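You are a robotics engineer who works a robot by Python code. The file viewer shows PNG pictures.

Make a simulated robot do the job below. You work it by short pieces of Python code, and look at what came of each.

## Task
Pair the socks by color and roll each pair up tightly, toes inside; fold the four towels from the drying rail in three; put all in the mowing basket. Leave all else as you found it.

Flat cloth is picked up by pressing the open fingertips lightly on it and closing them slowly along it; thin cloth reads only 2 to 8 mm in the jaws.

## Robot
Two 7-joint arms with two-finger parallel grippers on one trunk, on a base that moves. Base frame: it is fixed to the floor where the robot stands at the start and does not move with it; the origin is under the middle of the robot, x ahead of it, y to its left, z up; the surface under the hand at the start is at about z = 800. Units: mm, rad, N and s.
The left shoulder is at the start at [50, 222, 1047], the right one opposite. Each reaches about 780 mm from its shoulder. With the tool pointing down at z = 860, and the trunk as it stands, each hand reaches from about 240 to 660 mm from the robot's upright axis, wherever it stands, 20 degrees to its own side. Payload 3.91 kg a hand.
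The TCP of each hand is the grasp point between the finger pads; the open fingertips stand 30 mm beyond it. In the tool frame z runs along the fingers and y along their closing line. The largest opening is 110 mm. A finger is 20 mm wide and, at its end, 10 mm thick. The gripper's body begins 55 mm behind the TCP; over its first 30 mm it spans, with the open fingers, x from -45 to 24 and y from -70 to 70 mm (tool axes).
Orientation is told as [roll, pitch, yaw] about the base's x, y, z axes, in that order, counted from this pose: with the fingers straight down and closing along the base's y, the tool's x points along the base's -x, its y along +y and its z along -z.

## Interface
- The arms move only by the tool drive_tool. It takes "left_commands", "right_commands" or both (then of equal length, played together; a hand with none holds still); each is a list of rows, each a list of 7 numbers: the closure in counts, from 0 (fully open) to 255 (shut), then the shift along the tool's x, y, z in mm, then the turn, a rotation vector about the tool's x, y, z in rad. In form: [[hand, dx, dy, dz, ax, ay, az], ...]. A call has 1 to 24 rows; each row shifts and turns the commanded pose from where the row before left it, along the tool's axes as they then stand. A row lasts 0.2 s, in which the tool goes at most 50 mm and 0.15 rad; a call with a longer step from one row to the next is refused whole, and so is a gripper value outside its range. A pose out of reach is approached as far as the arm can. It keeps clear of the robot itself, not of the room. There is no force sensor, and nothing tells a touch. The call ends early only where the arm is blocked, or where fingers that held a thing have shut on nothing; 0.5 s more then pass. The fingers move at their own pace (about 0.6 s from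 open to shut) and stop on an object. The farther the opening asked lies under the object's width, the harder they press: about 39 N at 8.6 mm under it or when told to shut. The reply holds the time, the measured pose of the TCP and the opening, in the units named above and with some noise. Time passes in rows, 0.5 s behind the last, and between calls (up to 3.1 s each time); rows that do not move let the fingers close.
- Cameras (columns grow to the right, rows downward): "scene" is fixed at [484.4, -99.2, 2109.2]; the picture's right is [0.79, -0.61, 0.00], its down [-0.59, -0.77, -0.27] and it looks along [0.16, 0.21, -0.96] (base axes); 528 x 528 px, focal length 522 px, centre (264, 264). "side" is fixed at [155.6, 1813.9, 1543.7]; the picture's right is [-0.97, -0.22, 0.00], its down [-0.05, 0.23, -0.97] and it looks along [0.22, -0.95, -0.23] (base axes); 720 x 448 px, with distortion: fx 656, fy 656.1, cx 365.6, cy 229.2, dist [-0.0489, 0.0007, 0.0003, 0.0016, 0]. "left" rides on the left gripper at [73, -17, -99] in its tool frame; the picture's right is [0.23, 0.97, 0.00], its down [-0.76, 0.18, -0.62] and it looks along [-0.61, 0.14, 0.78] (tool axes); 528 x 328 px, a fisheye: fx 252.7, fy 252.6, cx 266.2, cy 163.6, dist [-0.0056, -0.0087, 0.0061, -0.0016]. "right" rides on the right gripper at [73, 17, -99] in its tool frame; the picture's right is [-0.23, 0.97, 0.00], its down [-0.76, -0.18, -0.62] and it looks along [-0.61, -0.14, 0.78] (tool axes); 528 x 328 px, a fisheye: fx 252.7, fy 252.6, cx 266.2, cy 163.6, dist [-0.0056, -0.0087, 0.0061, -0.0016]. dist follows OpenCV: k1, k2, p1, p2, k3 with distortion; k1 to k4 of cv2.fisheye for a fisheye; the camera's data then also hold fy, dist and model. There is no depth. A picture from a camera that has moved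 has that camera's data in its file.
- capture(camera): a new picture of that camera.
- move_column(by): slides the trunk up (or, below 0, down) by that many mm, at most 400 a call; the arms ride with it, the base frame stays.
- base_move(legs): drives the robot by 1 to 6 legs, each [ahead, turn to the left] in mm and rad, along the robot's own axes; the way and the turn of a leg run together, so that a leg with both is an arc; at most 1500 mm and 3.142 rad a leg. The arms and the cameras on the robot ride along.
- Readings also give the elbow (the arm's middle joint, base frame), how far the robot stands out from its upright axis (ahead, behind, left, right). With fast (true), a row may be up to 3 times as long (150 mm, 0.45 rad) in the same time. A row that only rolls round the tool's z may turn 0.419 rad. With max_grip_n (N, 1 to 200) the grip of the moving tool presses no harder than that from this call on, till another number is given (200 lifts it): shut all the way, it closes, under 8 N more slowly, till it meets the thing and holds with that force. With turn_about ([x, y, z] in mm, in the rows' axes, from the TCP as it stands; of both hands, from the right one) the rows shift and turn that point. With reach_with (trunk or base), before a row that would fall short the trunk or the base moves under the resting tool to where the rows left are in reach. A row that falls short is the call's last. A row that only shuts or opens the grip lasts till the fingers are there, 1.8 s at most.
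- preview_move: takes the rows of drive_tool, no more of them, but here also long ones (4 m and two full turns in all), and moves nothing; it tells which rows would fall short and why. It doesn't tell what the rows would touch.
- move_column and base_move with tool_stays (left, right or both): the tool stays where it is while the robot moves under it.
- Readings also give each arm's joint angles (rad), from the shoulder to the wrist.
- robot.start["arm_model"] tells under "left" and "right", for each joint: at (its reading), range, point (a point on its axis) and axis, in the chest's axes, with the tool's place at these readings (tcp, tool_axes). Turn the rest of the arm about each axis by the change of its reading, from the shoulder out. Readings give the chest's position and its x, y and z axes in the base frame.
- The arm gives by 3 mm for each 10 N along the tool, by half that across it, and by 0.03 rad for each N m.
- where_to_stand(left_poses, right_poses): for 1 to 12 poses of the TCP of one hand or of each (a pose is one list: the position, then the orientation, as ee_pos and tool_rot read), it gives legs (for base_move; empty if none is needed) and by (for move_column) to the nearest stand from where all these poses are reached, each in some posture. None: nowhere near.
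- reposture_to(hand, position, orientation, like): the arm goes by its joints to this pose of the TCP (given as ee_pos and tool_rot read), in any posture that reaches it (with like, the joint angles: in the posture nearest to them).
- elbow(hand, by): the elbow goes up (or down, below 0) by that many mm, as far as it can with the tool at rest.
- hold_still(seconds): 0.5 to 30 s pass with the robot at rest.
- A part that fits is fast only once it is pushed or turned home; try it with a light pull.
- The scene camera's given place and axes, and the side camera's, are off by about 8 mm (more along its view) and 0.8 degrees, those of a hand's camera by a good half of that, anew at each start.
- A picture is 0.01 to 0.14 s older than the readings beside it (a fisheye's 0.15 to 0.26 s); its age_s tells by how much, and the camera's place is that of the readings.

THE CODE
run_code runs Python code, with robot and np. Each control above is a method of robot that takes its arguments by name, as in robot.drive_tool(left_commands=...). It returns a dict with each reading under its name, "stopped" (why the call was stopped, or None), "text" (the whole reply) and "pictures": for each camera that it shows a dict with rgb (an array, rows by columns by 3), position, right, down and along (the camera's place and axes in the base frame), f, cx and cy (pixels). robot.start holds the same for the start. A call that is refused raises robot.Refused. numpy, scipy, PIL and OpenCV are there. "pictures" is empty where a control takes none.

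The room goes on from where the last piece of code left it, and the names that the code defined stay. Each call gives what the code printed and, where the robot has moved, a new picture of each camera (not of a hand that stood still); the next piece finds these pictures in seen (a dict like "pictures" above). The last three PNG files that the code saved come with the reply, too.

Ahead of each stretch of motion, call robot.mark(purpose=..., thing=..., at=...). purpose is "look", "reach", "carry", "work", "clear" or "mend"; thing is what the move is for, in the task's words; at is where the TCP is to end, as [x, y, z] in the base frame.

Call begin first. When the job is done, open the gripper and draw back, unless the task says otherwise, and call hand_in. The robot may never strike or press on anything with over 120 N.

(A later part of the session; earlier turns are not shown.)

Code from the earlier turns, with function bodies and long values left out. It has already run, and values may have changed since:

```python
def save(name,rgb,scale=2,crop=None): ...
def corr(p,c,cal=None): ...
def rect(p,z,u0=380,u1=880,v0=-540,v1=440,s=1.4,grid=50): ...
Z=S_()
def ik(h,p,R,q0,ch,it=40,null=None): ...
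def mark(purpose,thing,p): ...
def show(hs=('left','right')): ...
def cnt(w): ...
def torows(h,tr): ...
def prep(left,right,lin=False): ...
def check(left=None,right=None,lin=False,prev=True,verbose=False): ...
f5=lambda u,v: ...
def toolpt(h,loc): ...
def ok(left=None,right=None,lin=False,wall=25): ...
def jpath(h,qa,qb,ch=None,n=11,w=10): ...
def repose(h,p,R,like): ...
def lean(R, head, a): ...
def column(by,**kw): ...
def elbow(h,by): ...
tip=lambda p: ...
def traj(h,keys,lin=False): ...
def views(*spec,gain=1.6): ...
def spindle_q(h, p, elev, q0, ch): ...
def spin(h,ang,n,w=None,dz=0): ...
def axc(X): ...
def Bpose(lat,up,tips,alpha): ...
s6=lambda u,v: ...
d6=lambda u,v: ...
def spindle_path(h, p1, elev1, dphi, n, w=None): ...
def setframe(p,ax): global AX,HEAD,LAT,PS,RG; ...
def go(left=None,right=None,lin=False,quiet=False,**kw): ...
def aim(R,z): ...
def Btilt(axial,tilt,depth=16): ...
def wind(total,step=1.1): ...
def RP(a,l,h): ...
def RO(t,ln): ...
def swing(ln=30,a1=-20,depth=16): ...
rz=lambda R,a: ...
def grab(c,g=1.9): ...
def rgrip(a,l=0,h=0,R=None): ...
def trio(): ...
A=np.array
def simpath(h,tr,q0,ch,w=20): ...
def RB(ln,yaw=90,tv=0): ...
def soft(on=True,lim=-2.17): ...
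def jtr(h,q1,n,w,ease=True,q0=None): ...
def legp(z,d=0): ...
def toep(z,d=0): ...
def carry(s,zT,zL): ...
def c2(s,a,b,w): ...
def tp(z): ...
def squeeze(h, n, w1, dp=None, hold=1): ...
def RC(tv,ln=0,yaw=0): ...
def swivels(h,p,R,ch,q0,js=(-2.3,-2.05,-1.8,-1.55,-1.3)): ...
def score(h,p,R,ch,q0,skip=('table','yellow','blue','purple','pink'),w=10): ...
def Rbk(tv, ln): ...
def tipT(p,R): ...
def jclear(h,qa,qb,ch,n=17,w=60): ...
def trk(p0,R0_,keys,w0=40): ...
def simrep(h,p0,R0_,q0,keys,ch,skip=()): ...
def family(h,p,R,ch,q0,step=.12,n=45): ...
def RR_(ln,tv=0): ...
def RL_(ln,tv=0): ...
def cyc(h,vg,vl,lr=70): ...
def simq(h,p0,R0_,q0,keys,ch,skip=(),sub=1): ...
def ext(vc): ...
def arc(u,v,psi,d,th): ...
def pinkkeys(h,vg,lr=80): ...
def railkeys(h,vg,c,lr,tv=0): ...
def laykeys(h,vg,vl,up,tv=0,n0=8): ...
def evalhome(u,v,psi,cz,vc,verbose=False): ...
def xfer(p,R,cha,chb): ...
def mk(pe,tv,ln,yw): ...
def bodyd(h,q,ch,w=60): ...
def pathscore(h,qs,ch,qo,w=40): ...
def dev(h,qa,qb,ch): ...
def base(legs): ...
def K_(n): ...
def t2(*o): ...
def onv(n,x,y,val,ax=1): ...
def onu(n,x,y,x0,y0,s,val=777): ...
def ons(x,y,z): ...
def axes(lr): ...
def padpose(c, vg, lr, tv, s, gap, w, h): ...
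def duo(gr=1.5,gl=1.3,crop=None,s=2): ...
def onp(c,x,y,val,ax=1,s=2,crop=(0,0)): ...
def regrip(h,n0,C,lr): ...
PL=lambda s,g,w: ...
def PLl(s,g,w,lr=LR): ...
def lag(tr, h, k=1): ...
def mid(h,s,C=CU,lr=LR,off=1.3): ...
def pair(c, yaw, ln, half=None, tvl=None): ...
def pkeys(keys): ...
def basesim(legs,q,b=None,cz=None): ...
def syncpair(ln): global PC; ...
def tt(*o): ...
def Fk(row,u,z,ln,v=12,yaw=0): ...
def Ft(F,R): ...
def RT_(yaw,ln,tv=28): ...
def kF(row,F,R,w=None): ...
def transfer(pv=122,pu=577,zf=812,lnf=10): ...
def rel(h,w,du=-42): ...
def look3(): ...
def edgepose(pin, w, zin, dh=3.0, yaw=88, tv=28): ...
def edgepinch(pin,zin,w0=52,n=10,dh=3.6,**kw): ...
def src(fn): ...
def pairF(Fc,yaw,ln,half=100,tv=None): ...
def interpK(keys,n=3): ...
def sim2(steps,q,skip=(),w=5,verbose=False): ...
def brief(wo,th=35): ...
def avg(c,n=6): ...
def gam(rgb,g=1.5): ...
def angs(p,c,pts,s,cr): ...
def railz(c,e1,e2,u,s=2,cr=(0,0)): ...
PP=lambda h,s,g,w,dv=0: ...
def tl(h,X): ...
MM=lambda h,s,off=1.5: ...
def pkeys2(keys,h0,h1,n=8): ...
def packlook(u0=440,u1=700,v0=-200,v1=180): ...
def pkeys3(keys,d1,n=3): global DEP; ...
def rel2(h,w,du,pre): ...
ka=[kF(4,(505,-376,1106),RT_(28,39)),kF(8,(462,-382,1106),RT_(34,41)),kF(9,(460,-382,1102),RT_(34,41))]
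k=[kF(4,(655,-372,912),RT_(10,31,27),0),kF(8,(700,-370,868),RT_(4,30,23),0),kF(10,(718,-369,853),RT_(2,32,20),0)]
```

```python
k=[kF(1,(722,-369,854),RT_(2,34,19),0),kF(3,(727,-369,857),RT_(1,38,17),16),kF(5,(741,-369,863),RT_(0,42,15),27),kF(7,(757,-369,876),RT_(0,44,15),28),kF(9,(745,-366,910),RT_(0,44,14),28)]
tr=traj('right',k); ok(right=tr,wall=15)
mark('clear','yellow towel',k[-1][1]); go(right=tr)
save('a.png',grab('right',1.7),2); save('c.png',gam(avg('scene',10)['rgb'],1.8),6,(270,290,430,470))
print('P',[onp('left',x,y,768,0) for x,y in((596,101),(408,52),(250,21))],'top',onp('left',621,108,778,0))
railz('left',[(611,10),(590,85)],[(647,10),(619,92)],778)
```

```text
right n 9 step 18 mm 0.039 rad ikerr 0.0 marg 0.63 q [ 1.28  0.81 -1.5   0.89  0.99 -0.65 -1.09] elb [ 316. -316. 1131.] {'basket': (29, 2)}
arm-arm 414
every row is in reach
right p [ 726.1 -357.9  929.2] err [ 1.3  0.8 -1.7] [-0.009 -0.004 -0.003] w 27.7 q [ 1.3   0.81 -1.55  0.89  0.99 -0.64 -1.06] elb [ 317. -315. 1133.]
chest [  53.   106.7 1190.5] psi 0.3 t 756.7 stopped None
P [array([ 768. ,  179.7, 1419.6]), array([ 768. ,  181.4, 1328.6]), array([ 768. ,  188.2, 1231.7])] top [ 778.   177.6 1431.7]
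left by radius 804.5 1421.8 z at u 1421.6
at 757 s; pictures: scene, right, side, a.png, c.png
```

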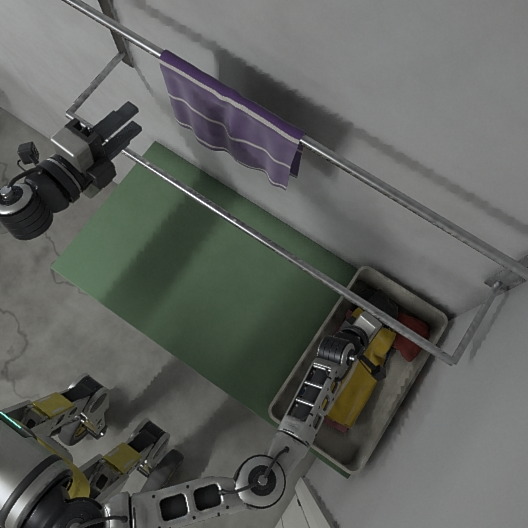

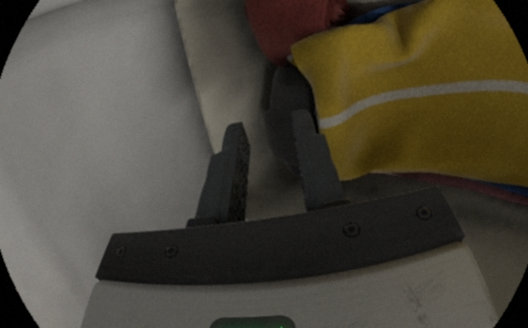

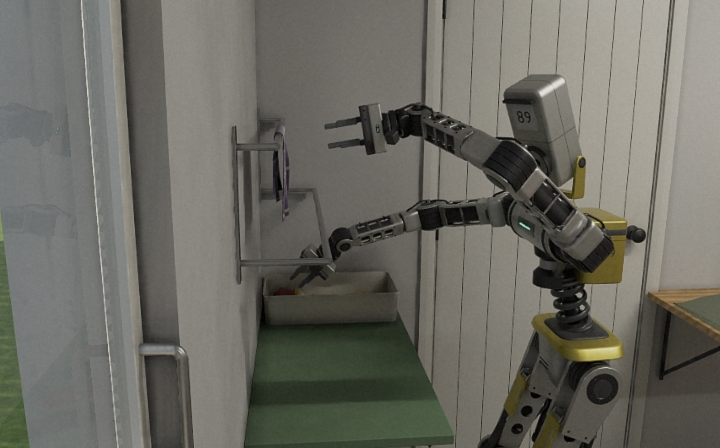

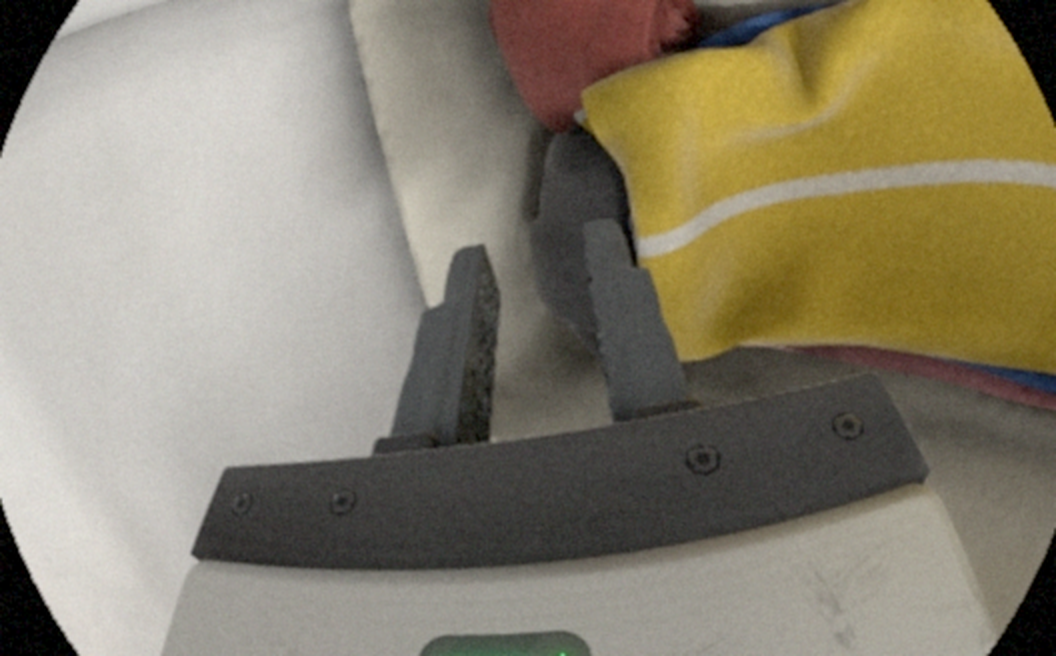

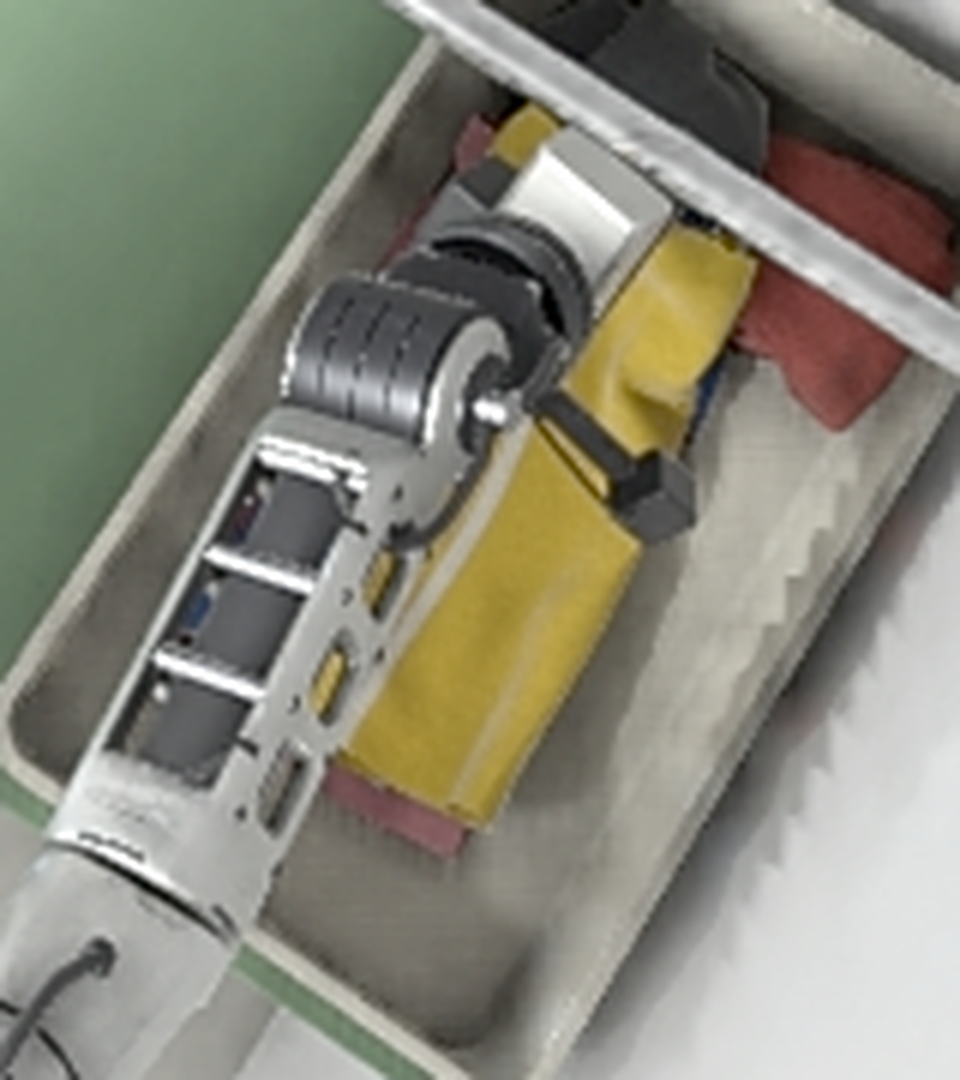

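```python
LR=80; VG={'right':-50,'left':150}; TV={'right':0,'left':3}; CH={'right':(778.,1420.),'left':(778.,1420.)}
KR=[kF(4,(665,-348,970),RT_(0,48,12),30),kF(9,(585,-275,1110),RT_(0,62,6),34),kF(15,(610,-150,1320),RR_(76,2),36),(20,*PP('right',-80,12,36,-14)),(23,*PP('right',-32,18,36))]
KL=[(16,Z.cp['left']+A([0,0,.1]),None,None),(23,*PP('left',-32,18,36))]
ok(KL,KR)
qs={'left':simpath('left',traj('left',KL),Z.q['left'],Z.chest)[0],'right':simpath('right',traj('right',KR),Z.q['right'],Z.chest)[0]}
vc=0
K2=[((747,50,1425),0,80),((825,50,1412),0,80),((737,50,1427),0,80),((670,48,1485),0,82),((600,45,1535),0,84),((560,35,1480),0,78),((520,15,1300),0,60),((494,5,1170),0,46),((504,vc,1031),0,33),((621,vc,915),0,35),((568,vc,861),0,46),((524,vc,819),0,55)]
q,wo=sim2([(Z.chest,pairF(x[:3],x[3],x[4],tv=TV)) for x in interpK(K2)],qs,skip=('purple',)); print(brief(wo),q)
```

```text
left n 23 step 15 mm 0.000 rad ikerr 0.1 marg 0.56 q [ 2.2   0.16 -1.7   0.98  1.03 -0.95 -0.54] elb [ 343.  357. 1364.] {'urail': (27, 23), 'purple': (17, 23)}
right n 23 step 43 mm 0.053 rad ikerr 0.0 marg 0.35 q [ 1.95  0.42 -1.22  1.17  0.75 -1.12 -0.79] elb [ 361. -219. 1301.] {'urail': (27, 23), 'purple': (17, 23)}
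arm-arm 113
every row is in reach
{'r_m': (np.float64(0.17), 19), 'r_table': (11, 30), 'r_wall': (34, 2), 'r_urail': (-11, 2), 'l_e': (-9, 2), 'l_m': (np.float64(0.24), 30), 'l_table': (11, 30), 'l_urail': (-14, 2), 'l_body': (34, 13)} {'left': array([ 1.43349861,  0.01942414, -2.32371657,  1.7426867 ,  0.29211382, -1.36108274,  0.75315263]), 'right': array([ 0.82408766,  0.94938599, -1.63090482,  2.02949175, -0.20746451, -1.09915544,  0.13506804])}
at 757 s; pictures: scene, side
```

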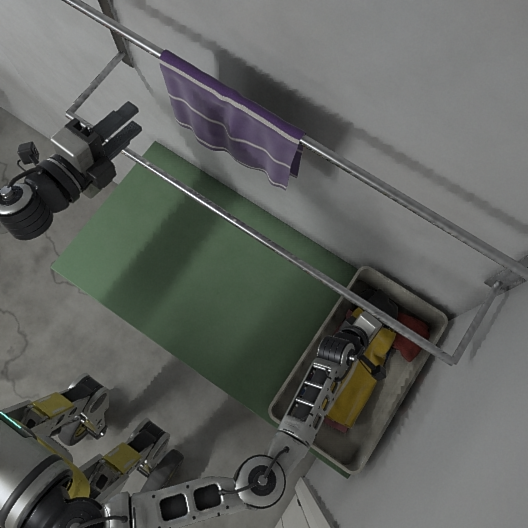

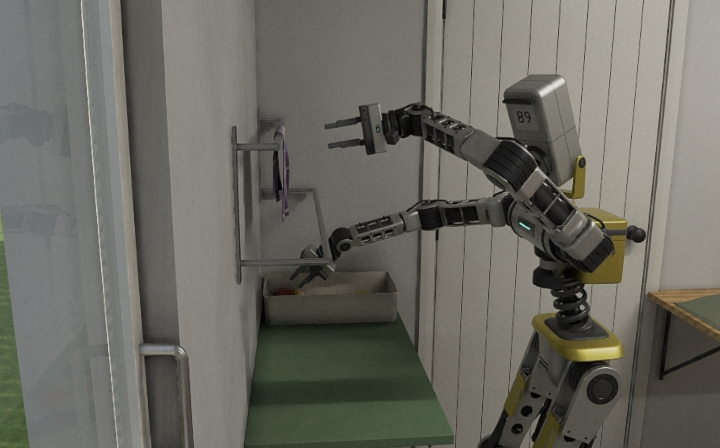

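```python
for lr,tvl in((90,6),(94,6),(94,10),(98,8)):
    LR=lr; TV={'right':-2,'left':tvl}; out=[]
    for h in VG:
        q=qs[h]
        for s in(-32,0,25,40,50):
            p,R,w=PP(h,s,9.5,26); q,e=ik(h,p,R,q,Z.chest,40)
        out.append((h,round(e,1),q.round(2)))
    print(lr,tvl,out)
```

```text
90 6 [('right', np.float64(0.0), array([ 1.88,  0.28, -1.27,  0.8 ,  0.62, -0.7 , -0.81])), ('left', np.float64(0.0), array([ 2.04, -0.03, -1.76,  0.51,  0.97, -0.54, -0.64]))]
94 6 [('right', np.float64(0.0), array([ 1.86,  0.3 , -1.29,  0.84,  0.51, -0.65, -0.7 ])), ('left', np.float64(0.0), array([ 2.04, -0.01, -1.82,  0.57,  0.81, -0.5 , -0.43]))]
94 10 [('right', np.float64(0.0), array([ 1.86,  0.3 , -1.29,  0.84,  0.51, -0.65, -0.7 ])), ('left', np.float64(0.0), array([ 2.04,  0.03, -1.82,  0.6 ,  0.88, -0.43, -0.5 ]))]
98 8 [('right', np.float64(0.0), array([ 1.84,  0.31, -1.3 ,  0.87,  0.38, -0.61, -0.58])), ('left', np.float64(0.0), array([ 2.03,  0.03, -1.84,  0.63,  0.63, -0.45, -0.26]))]
at 757 s; pictures: none, as the robot has not moved
```

```python
LR=91; TV={'right':-2,'left':6}
KR=[kF(4,(665,-348,970),RT_(0,48,12),30),kF(9,(588,-275,1110),RT_(0,63,6),34),kF(15,(615,-150,1320),RR_(82,2),36),(20,*PP('right',-80,10,36,-14)),(23,*PP('right',-32,18,36))]
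KL=[(16,Z.cp['left']+A([0,0,.1]),None,None),(23,*PP('left',-32,18,36))]
ok(KL,KR)
mark('reach','purple towel',PP('right',2,10,26)[0])
go(KL,KR)
duo(); save('c.png',np.clip(rect(corr(avg('scene',10),'scene'),830,410,850,-510,-250,2.6,50)*1.2,0,255).astype(np.uint8),1)
```

```text
left n 23 step 15 mm 0.028 rad ikerr 0.1 marg 0.66 q [ 2.16  0.26 -1.75  1.2   0.69 -0.84 -0.24] elb [ 346.  388. 1351.] {'urail': (26, 23), 'purple': (13, 23)}
right n 23 step 43 mm 0.056 rad ikerr 0.0 marg 0.34 q [ 1.85  0.52 -1.23  1.35  0.52 -0.98 -0.62] elb [ 360. -245. 1272.] {'urail': (26, 23), 'purple': (13, 23)}
arm-arm 122
every row is in reach
left p [ 715.3  150.5 1416.9] err [-0.9 -2.7 -2. ] [ 0.002  0.003 -0.003] w 36.1 q [ 2.16  0.26 -1.76  1.21  0.69 -0.84 -0.23] elb [ 346.  388. 1352.]
right p [ 714.4  -47.5 1415.8] err [-1.6  3.5 -3.1] [-0.006 -0.006 -0.002] w 36.9 q [ 1.84  0.52 -1.22  1.37  0.5  -0.99 -0.61] elb [ 362. -245. 1268.]
chest [  52.9  106.7 1191.4] psi 0.3 t 761.8 stopped None
at 762 s; pictures: scene, right, left, side, a.png, b.png, c.png
```

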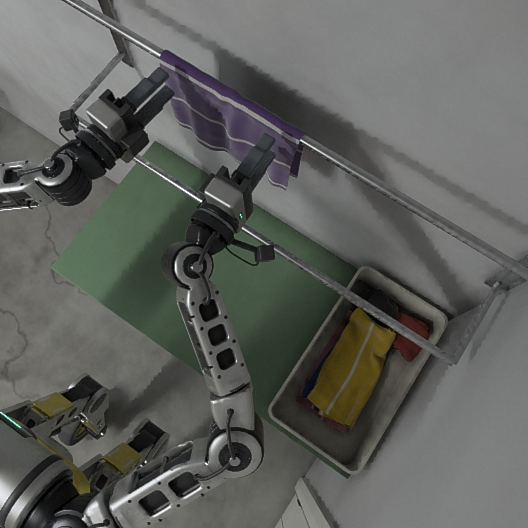

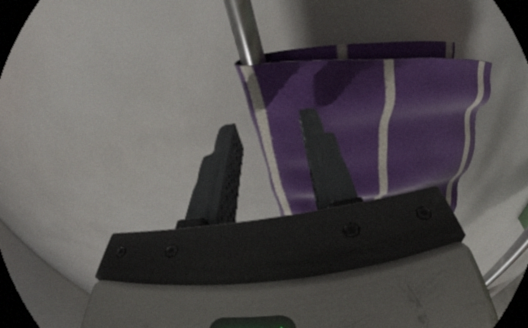

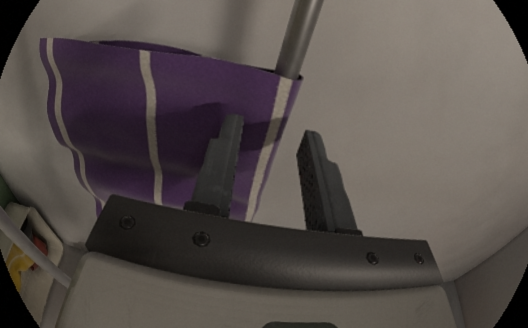

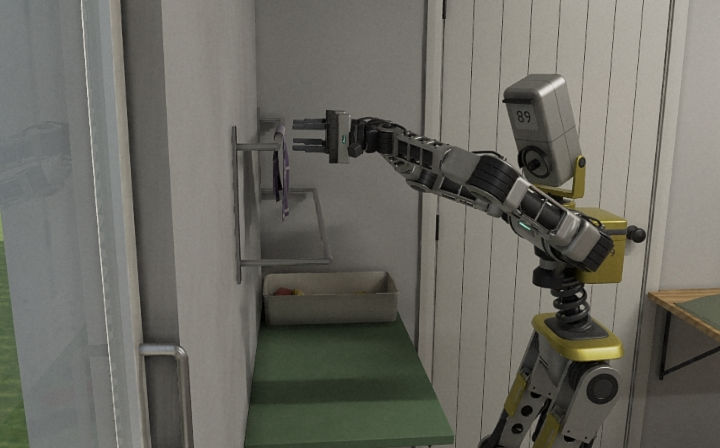

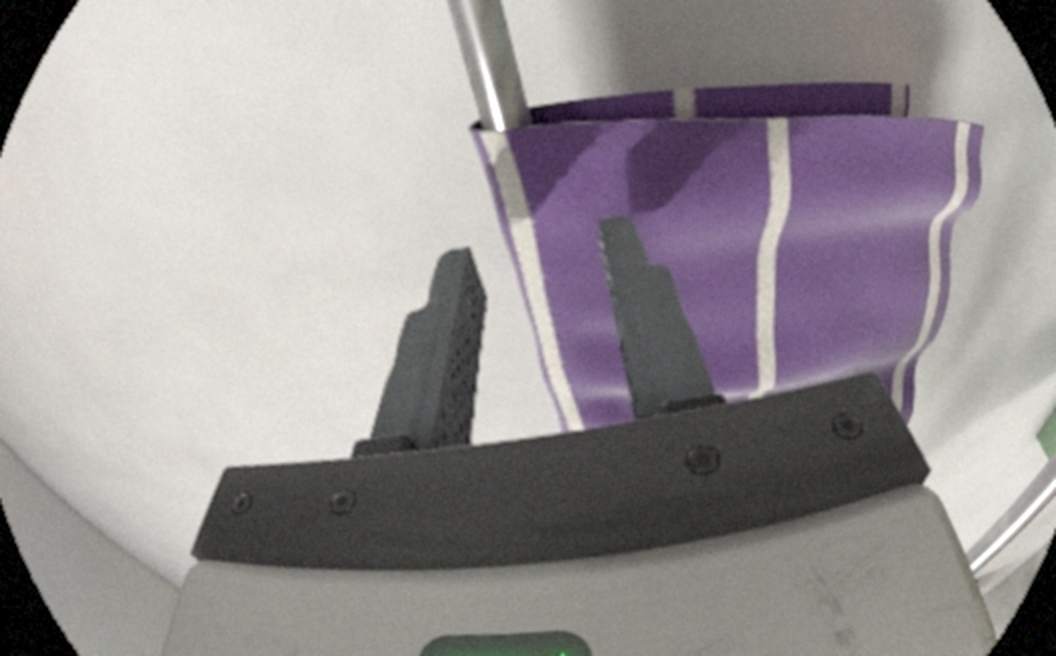

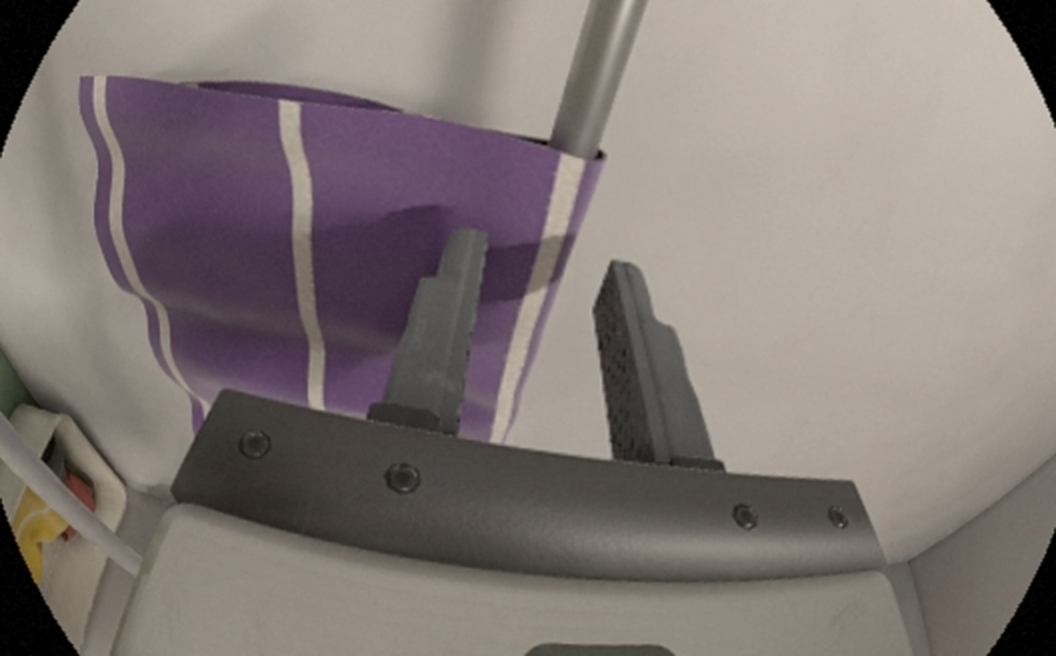

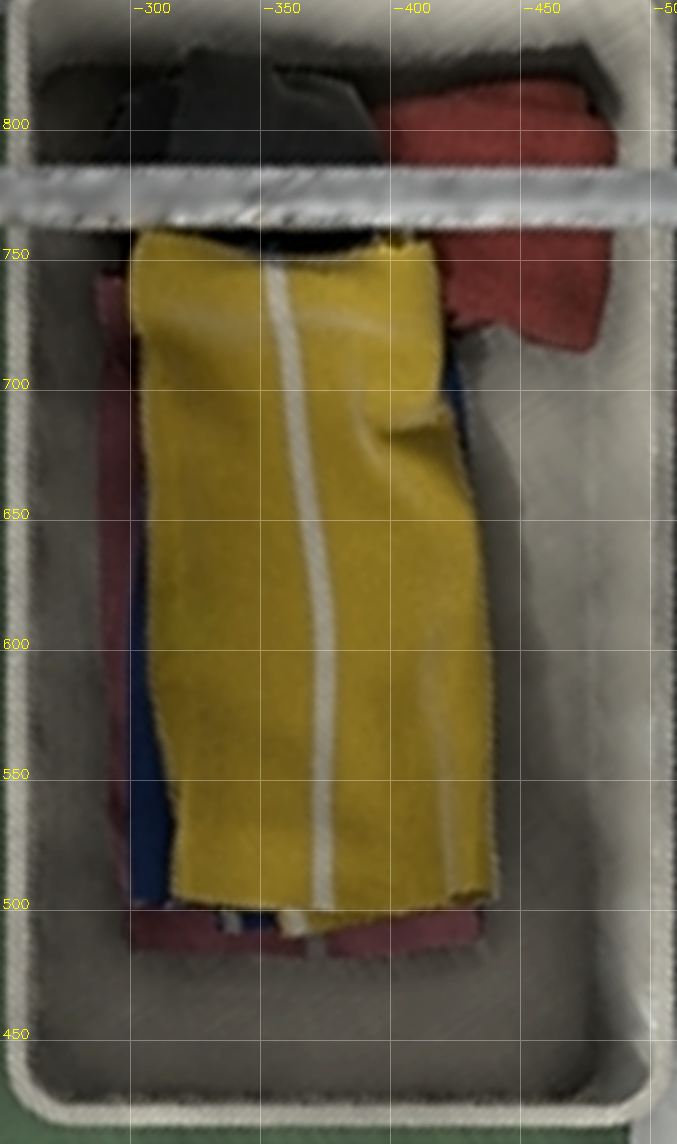

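```python
print('R',[onp('right',x,y,768,0) for x,y in((492,133),(778,119),(983,126))],'top',onp('right',471,126,778,0))
print('L',[onp('left',x,y,768,0) for x,y in((573,155),(290,101),(80,77))],'top',onp('left',606,155,778,0))
railz('right',[(450,10),(480,110)],[(499,10),(525,100)],778); railz('left',[(587,10),(553,128)],[(643,10),(600,140)],778)
VG={'right':-54,'left':152.5}; CH={'right':(779.,1420.4),'left':(779.,1419.8)}
K={h:[(3,*PP(h,-3,17,32)),(4,*PP(h,1,14,27)),(5,*PP(h,2,9.5,26)),(6,*PP(h,7,9.5,26))] for h in VG}
check(K['left'],K['right'],prev=False)
go(K['left'],K['right'],lin=True)
```

```text
R [array([ 768. ,  -79.7, 1421.8]), array([ 768. ,  -70.1, 1329.4]), array([ 768. ,  -65.1, 1231.1])] top [ 778.   -80.8 1429.7]
L [array([ 768. ,  176.6, 1420.4]), array([ 768. ,  179.5, 1329.1]), array([ 768. ,  187.6, 1233. ])] top [ 778.   175.1 1432.8]
right by radius 793.3 1420.2 z at u 1418.0
left by radius 782.1 1422.0 z at u 1421.3
left n 6 step 12 mm 0.000 rad ikerr 0.1 marg 0.57 q [ 2.11  0.17 -1.77  0.96  0.73 -0.71 -0.33] elb [ 358.  361. 1340.] {'urail': (0, 4), 'purple': (-22, 5)}
right n 6 step 12 mm 0.000 rad ikerr 0.1 marg 0.83 q [ 1.84  0.43 -1.23  1.13  0.53 -0.85 -0.69] elb [ 371. -221. 1272.] {'urail': (0, 4), 'purple': (-22, 5)}
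arm-arm 125
left p [ 754.3  153.3 1416.1] err [-1.9 -2.4  0.2] [ 0.001 -0.004 -0.004] w 25.8 q [ 2.1   0.17 -1.75  0.97  0.72 -0.71 -0.33] elb [ 360.  361. 1338.]
right p [ 752.5  -52.3 1415.6] err [-3.6  2.7 -0.9] [-0.006 -0.013 -0.002] w 25.8 q [ 1.83  0.44 -1.23  1.16  0.5  -0.86 -0.67] elb [ 372. -223. 1269.]
chest [  52.1  106.8 1191.4] psi 0.3 t 763.5 stopped None
at 764 s; pictures: scene, right, left, side
```

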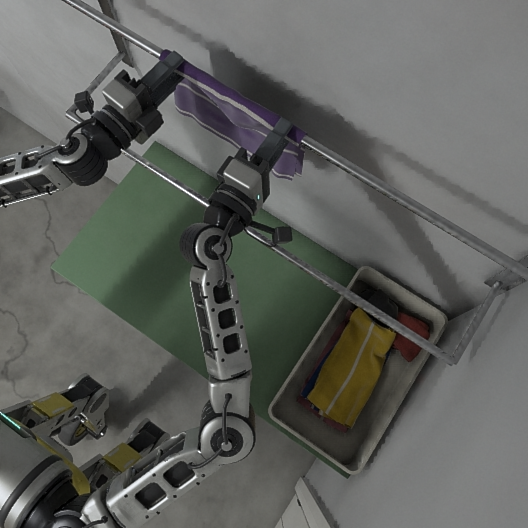

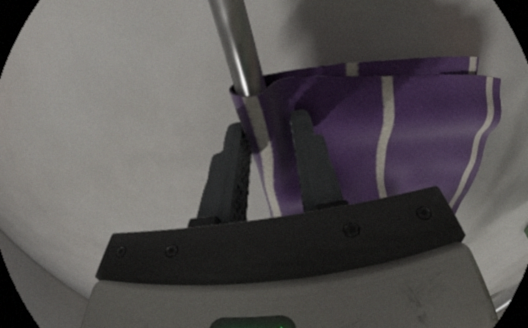

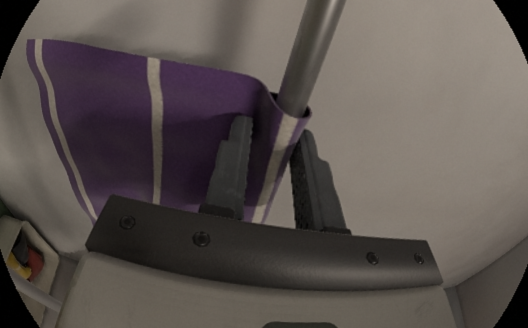

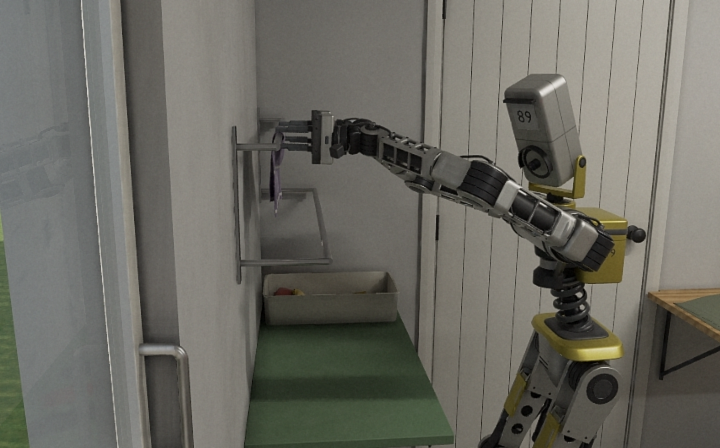

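```python
S1={'left':44,'right':47}
K={h:[(1,*PP(h,12,9.5,26)),(5,*PP(h,S1[h],9.5,26))] for h in VG}
check(K['left'],K['right'])
mark('work','purple towel',K['right'][-1][1])
go(K['left'],K['right'],lin=True)
save('a.png',gam(avg('right')['rgb'],2.2),7,(210,60,340,200)); save('b.png',gam(avg('left')['rgb'],1.9),7,(210,60,340,200)); save('c.png',gam(avg('scene')['rgb'],1.5),6,(145,25,325,185))
```

```text
left n 5 step 9 mm 0.000 rad ikerr 0.0 marg 0.42 q [ 2.04  0.01 -1.74  0.6   0.87 -0.56 -0.54] elb [ 368.  315. 1323.] {'urail': (-3, 4), 'purple': (-27, 4)}
right n 5 step 10 mm 0.000 rad ikerr 0.0 marg 0.69 q [ 1.86  0.29 -1.23  0.82  0.58 -0.69 -0.8 ] elb [ 380. -181. 1280.] {'urail': (-2, 4), 'purple': (-27, 4)}
arm-arm 129
every row is in reach
left p [ 790.2  153.6 1417. ] err [-3.  -2.1  0.5] [-0.    -0.002 -0.004] w 25.8 q [ 2.04  0.02 -1.73  0.63  0.84 -0.57 -0.53] elb [ 369.  318. 1323.]
right p [ 791.5  -51.6 1416.8] err [-4.6  3.4 -0.4] [-0.006 -0.009  0.   ] w 25.8 q [ 1.84  0.3  -1.23  0.87  0.55 -0.71 -0.78] elb [ 382. -185. 1276.]
chest [  51.8  106.8 1191.4] psi 0.3 t 765.5 stopped None
at 767 s; pictures: scene, right, left, side, a.png, b.png, c.png
```

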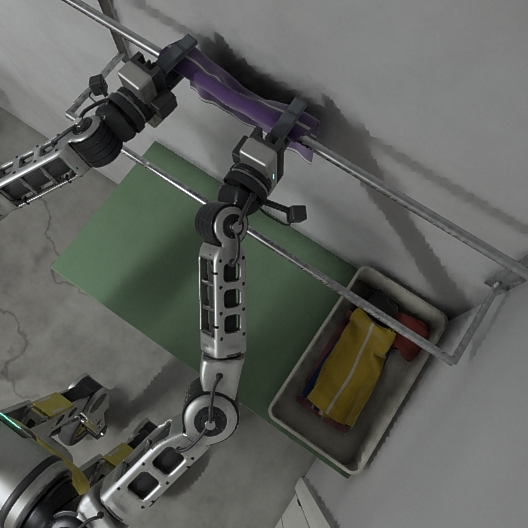

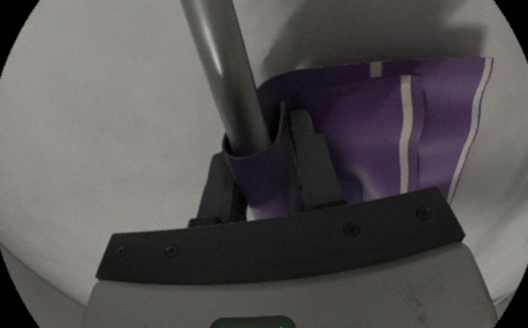

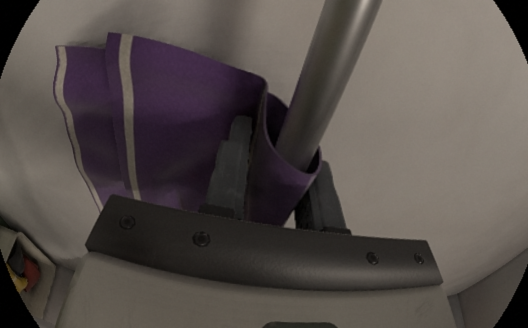

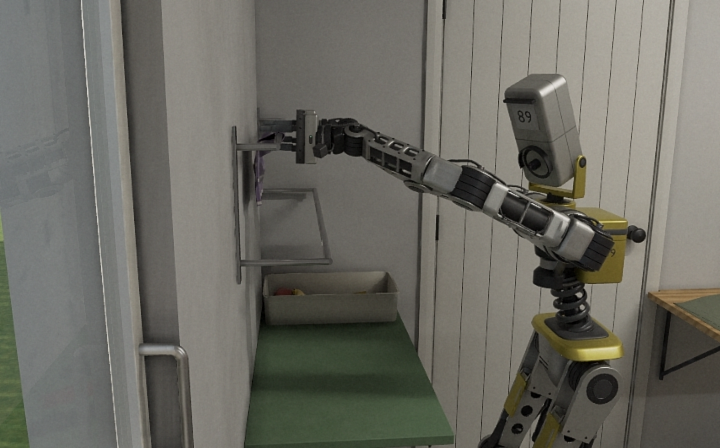

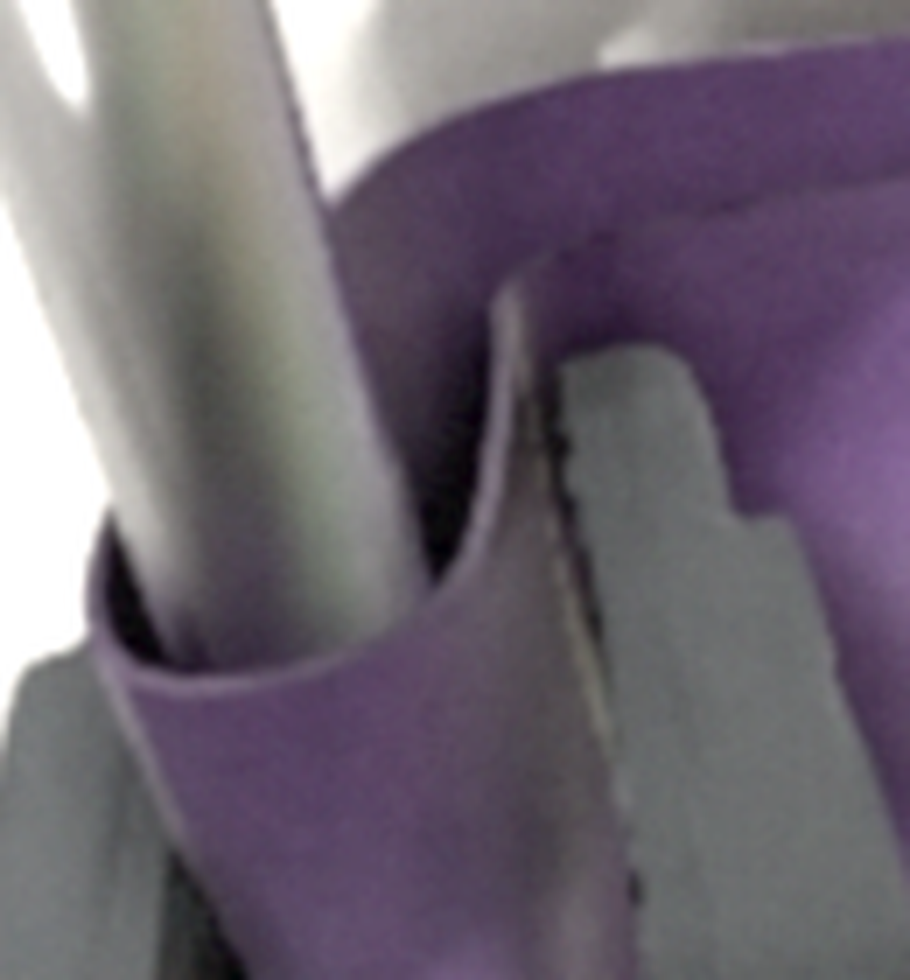

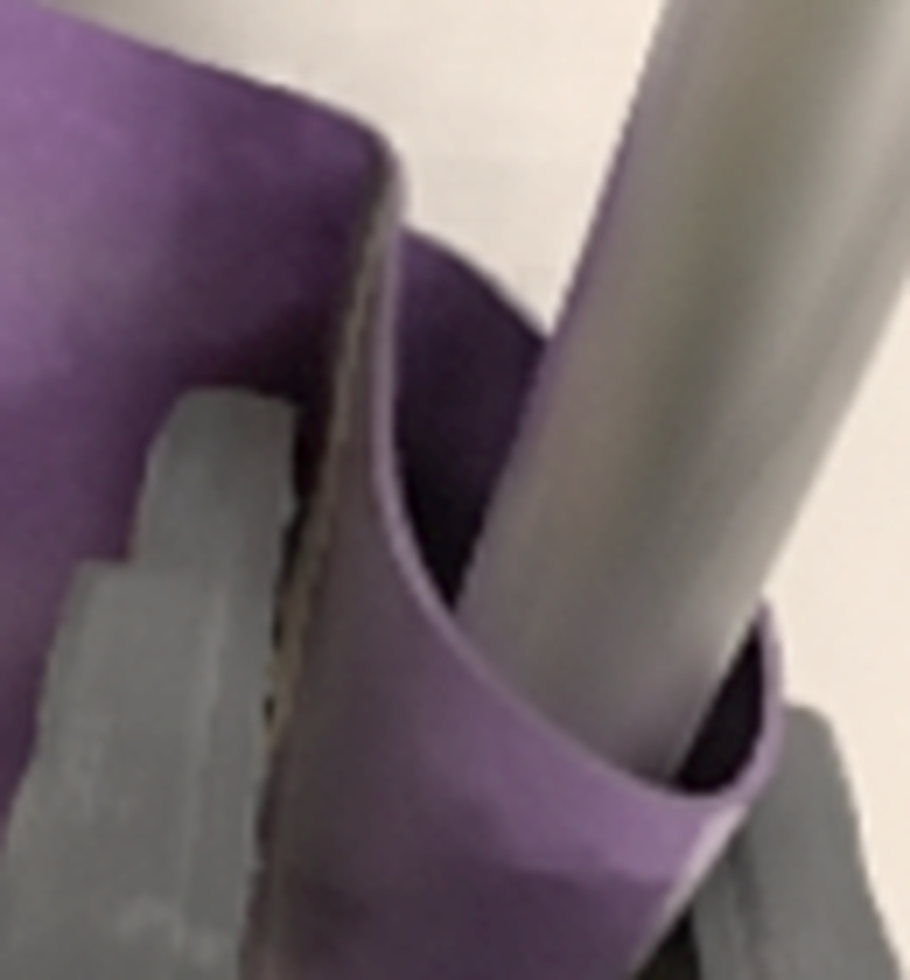

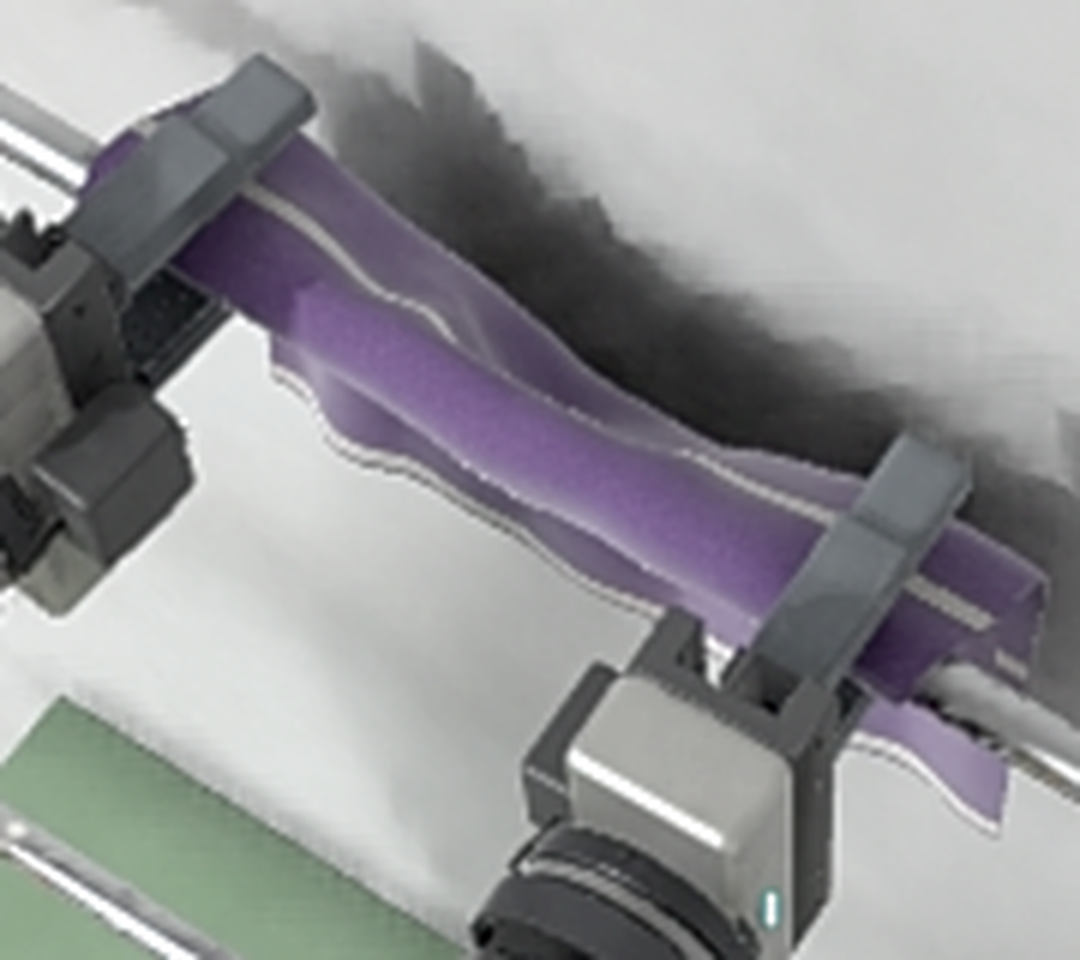

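```python
import linecache
import re
names=[k for k in linecache.cache if k.startswith('code')]
idx=sorted(int(k[4:]) for k in names if k[4:].isdigit())
print(idx[-5:])
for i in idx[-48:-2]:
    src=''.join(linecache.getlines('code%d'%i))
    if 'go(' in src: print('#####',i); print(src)
duo(1.8,1.6)
save('c.png',avg('scene',6)['rgb'],4,(145,25,325,185))
```

```text
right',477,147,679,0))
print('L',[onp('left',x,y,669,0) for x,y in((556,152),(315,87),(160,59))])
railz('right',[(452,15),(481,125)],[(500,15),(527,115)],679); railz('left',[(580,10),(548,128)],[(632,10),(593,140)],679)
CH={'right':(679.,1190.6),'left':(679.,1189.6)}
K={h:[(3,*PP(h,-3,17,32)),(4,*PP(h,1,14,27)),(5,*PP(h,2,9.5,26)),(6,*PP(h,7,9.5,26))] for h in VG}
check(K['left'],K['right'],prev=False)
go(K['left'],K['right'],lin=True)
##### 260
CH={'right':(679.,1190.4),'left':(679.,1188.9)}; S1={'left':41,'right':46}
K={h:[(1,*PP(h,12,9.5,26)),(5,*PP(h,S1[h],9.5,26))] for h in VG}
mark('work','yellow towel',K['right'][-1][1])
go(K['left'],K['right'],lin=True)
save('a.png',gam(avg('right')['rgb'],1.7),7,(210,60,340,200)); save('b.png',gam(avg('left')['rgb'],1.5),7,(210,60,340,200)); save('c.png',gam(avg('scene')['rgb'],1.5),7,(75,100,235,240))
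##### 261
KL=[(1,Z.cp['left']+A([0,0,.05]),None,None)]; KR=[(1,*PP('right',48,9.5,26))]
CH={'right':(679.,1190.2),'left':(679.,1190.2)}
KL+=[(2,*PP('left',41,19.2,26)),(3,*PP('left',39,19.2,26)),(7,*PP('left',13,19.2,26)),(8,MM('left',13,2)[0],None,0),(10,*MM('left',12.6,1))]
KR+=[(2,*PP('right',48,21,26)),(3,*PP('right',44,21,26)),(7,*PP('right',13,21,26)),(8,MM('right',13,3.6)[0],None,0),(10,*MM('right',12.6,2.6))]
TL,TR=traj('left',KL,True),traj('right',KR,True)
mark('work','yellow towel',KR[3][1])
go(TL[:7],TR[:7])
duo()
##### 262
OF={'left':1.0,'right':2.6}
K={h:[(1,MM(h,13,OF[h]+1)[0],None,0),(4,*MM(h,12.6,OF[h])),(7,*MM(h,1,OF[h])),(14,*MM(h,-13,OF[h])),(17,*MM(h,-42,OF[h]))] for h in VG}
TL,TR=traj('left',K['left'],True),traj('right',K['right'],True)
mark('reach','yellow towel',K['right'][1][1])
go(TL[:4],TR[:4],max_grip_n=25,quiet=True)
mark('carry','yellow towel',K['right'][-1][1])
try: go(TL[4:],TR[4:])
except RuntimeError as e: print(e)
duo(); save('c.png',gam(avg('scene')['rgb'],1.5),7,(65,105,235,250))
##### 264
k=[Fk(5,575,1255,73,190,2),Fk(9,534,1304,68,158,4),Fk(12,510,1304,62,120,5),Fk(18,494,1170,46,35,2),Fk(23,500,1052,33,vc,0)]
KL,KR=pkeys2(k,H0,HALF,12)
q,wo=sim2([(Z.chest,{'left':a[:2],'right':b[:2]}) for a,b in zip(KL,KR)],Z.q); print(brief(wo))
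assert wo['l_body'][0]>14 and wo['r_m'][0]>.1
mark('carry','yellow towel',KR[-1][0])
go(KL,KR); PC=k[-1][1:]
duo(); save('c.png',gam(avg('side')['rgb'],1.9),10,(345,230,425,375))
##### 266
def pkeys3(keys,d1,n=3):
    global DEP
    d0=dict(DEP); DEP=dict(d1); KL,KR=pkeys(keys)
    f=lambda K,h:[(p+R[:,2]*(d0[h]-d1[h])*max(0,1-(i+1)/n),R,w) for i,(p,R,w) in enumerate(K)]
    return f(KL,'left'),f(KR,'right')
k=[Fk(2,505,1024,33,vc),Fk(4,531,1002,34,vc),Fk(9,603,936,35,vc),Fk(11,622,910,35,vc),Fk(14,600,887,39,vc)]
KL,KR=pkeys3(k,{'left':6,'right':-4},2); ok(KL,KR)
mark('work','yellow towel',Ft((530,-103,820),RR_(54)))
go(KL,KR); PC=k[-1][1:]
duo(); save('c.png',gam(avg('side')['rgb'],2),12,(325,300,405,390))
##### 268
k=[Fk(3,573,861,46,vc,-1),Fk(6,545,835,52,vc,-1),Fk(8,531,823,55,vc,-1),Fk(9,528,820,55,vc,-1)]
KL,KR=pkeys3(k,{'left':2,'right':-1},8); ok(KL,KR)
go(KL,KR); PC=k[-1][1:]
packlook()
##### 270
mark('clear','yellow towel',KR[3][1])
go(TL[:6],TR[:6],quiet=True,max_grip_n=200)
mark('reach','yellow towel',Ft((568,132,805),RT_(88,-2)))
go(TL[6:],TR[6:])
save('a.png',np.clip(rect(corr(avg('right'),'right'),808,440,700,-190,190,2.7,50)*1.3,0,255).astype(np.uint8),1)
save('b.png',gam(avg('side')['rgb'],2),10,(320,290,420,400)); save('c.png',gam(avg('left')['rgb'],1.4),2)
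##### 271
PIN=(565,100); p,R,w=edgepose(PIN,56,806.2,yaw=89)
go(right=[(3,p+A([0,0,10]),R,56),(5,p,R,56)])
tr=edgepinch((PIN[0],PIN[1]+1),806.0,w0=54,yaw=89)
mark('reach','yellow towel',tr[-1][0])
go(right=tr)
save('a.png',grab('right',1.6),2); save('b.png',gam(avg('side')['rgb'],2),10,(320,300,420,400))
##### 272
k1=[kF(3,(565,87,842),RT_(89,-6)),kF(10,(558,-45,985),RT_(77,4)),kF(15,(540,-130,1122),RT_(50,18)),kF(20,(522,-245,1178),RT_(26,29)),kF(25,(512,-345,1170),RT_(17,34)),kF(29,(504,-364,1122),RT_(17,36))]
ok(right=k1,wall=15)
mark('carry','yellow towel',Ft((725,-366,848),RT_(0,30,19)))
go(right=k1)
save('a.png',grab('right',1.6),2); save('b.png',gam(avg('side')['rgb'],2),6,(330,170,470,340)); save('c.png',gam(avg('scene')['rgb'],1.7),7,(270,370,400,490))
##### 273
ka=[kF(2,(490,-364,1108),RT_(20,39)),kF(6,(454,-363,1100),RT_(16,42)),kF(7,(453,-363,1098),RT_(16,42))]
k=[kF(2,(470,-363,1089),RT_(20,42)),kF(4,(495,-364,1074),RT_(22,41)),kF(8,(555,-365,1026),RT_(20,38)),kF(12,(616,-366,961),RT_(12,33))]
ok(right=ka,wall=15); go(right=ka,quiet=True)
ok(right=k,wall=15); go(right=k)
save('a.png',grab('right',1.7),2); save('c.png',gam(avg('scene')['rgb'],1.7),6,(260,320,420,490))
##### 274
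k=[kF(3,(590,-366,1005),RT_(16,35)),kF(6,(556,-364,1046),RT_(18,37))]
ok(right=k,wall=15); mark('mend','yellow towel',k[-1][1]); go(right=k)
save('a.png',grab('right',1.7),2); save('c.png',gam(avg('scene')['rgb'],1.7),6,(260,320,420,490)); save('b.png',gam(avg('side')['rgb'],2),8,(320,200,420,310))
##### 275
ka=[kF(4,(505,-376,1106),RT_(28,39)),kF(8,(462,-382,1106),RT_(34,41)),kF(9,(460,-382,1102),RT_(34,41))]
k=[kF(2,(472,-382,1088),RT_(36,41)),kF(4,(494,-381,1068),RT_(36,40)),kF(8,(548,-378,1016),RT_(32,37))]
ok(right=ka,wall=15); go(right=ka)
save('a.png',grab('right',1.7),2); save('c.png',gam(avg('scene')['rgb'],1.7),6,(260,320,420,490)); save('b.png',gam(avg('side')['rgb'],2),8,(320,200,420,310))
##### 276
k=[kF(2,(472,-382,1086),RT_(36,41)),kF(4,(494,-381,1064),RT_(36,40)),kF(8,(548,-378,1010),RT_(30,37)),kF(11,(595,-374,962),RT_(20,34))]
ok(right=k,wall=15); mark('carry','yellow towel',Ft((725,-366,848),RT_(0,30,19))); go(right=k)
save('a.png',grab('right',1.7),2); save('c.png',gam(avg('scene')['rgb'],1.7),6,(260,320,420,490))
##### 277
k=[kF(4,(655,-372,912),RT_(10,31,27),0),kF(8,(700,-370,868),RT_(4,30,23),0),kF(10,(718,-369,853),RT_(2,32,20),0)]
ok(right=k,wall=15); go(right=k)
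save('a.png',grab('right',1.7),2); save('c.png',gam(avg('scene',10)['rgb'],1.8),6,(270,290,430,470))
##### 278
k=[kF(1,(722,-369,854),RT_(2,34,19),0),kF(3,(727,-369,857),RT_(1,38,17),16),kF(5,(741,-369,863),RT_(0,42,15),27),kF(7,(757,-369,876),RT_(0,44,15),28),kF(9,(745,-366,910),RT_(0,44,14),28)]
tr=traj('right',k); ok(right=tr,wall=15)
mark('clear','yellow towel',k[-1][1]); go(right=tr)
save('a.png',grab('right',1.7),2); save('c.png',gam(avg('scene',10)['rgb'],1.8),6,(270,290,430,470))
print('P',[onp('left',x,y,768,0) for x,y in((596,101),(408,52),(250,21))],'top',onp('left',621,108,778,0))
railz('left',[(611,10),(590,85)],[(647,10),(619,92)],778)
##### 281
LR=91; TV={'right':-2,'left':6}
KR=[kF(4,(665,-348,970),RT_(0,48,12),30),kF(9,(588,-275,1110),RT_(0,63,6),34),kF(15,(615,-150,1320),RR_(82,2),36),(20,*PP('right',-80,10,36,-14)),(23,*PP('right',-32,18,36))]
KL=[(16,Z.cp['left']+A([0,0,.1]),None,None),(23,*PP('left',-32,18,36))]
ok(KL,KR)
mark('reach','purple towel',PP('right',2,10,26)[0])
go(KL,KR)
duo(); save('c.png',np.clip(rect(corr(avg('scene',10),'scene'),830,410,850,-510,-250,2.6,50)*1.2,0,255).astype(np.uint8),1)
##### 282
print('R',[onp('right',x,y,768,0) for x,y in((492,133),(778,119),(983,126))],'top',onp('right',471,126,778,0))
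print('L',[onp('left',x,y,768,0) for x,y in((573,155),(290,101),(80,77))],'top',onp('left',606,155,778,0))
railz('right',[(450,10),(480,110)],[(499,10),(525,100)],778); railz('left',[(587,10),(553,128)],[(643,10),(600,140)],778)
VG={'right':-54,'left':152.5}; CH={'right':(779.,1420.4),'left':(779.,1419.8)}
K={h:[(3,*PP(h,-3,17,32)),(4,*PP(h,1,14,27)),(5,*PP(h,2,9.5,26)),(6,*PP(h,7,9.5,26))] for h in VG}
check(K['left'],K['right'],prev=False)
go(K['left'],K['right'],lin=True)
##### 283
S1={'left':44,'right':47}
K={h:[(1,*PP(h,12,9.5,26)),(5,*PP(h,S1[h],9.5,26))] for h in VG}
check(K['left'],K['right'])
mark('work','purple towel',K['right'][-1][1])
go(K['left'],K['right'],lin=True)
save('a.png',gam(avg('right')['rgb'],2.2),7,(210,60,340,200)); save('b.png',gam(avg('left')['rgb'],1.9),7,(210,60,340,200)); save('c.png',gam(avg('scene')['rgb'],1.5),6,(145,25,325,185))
at 767 s; pictures: a.png, b.png, c.png
```

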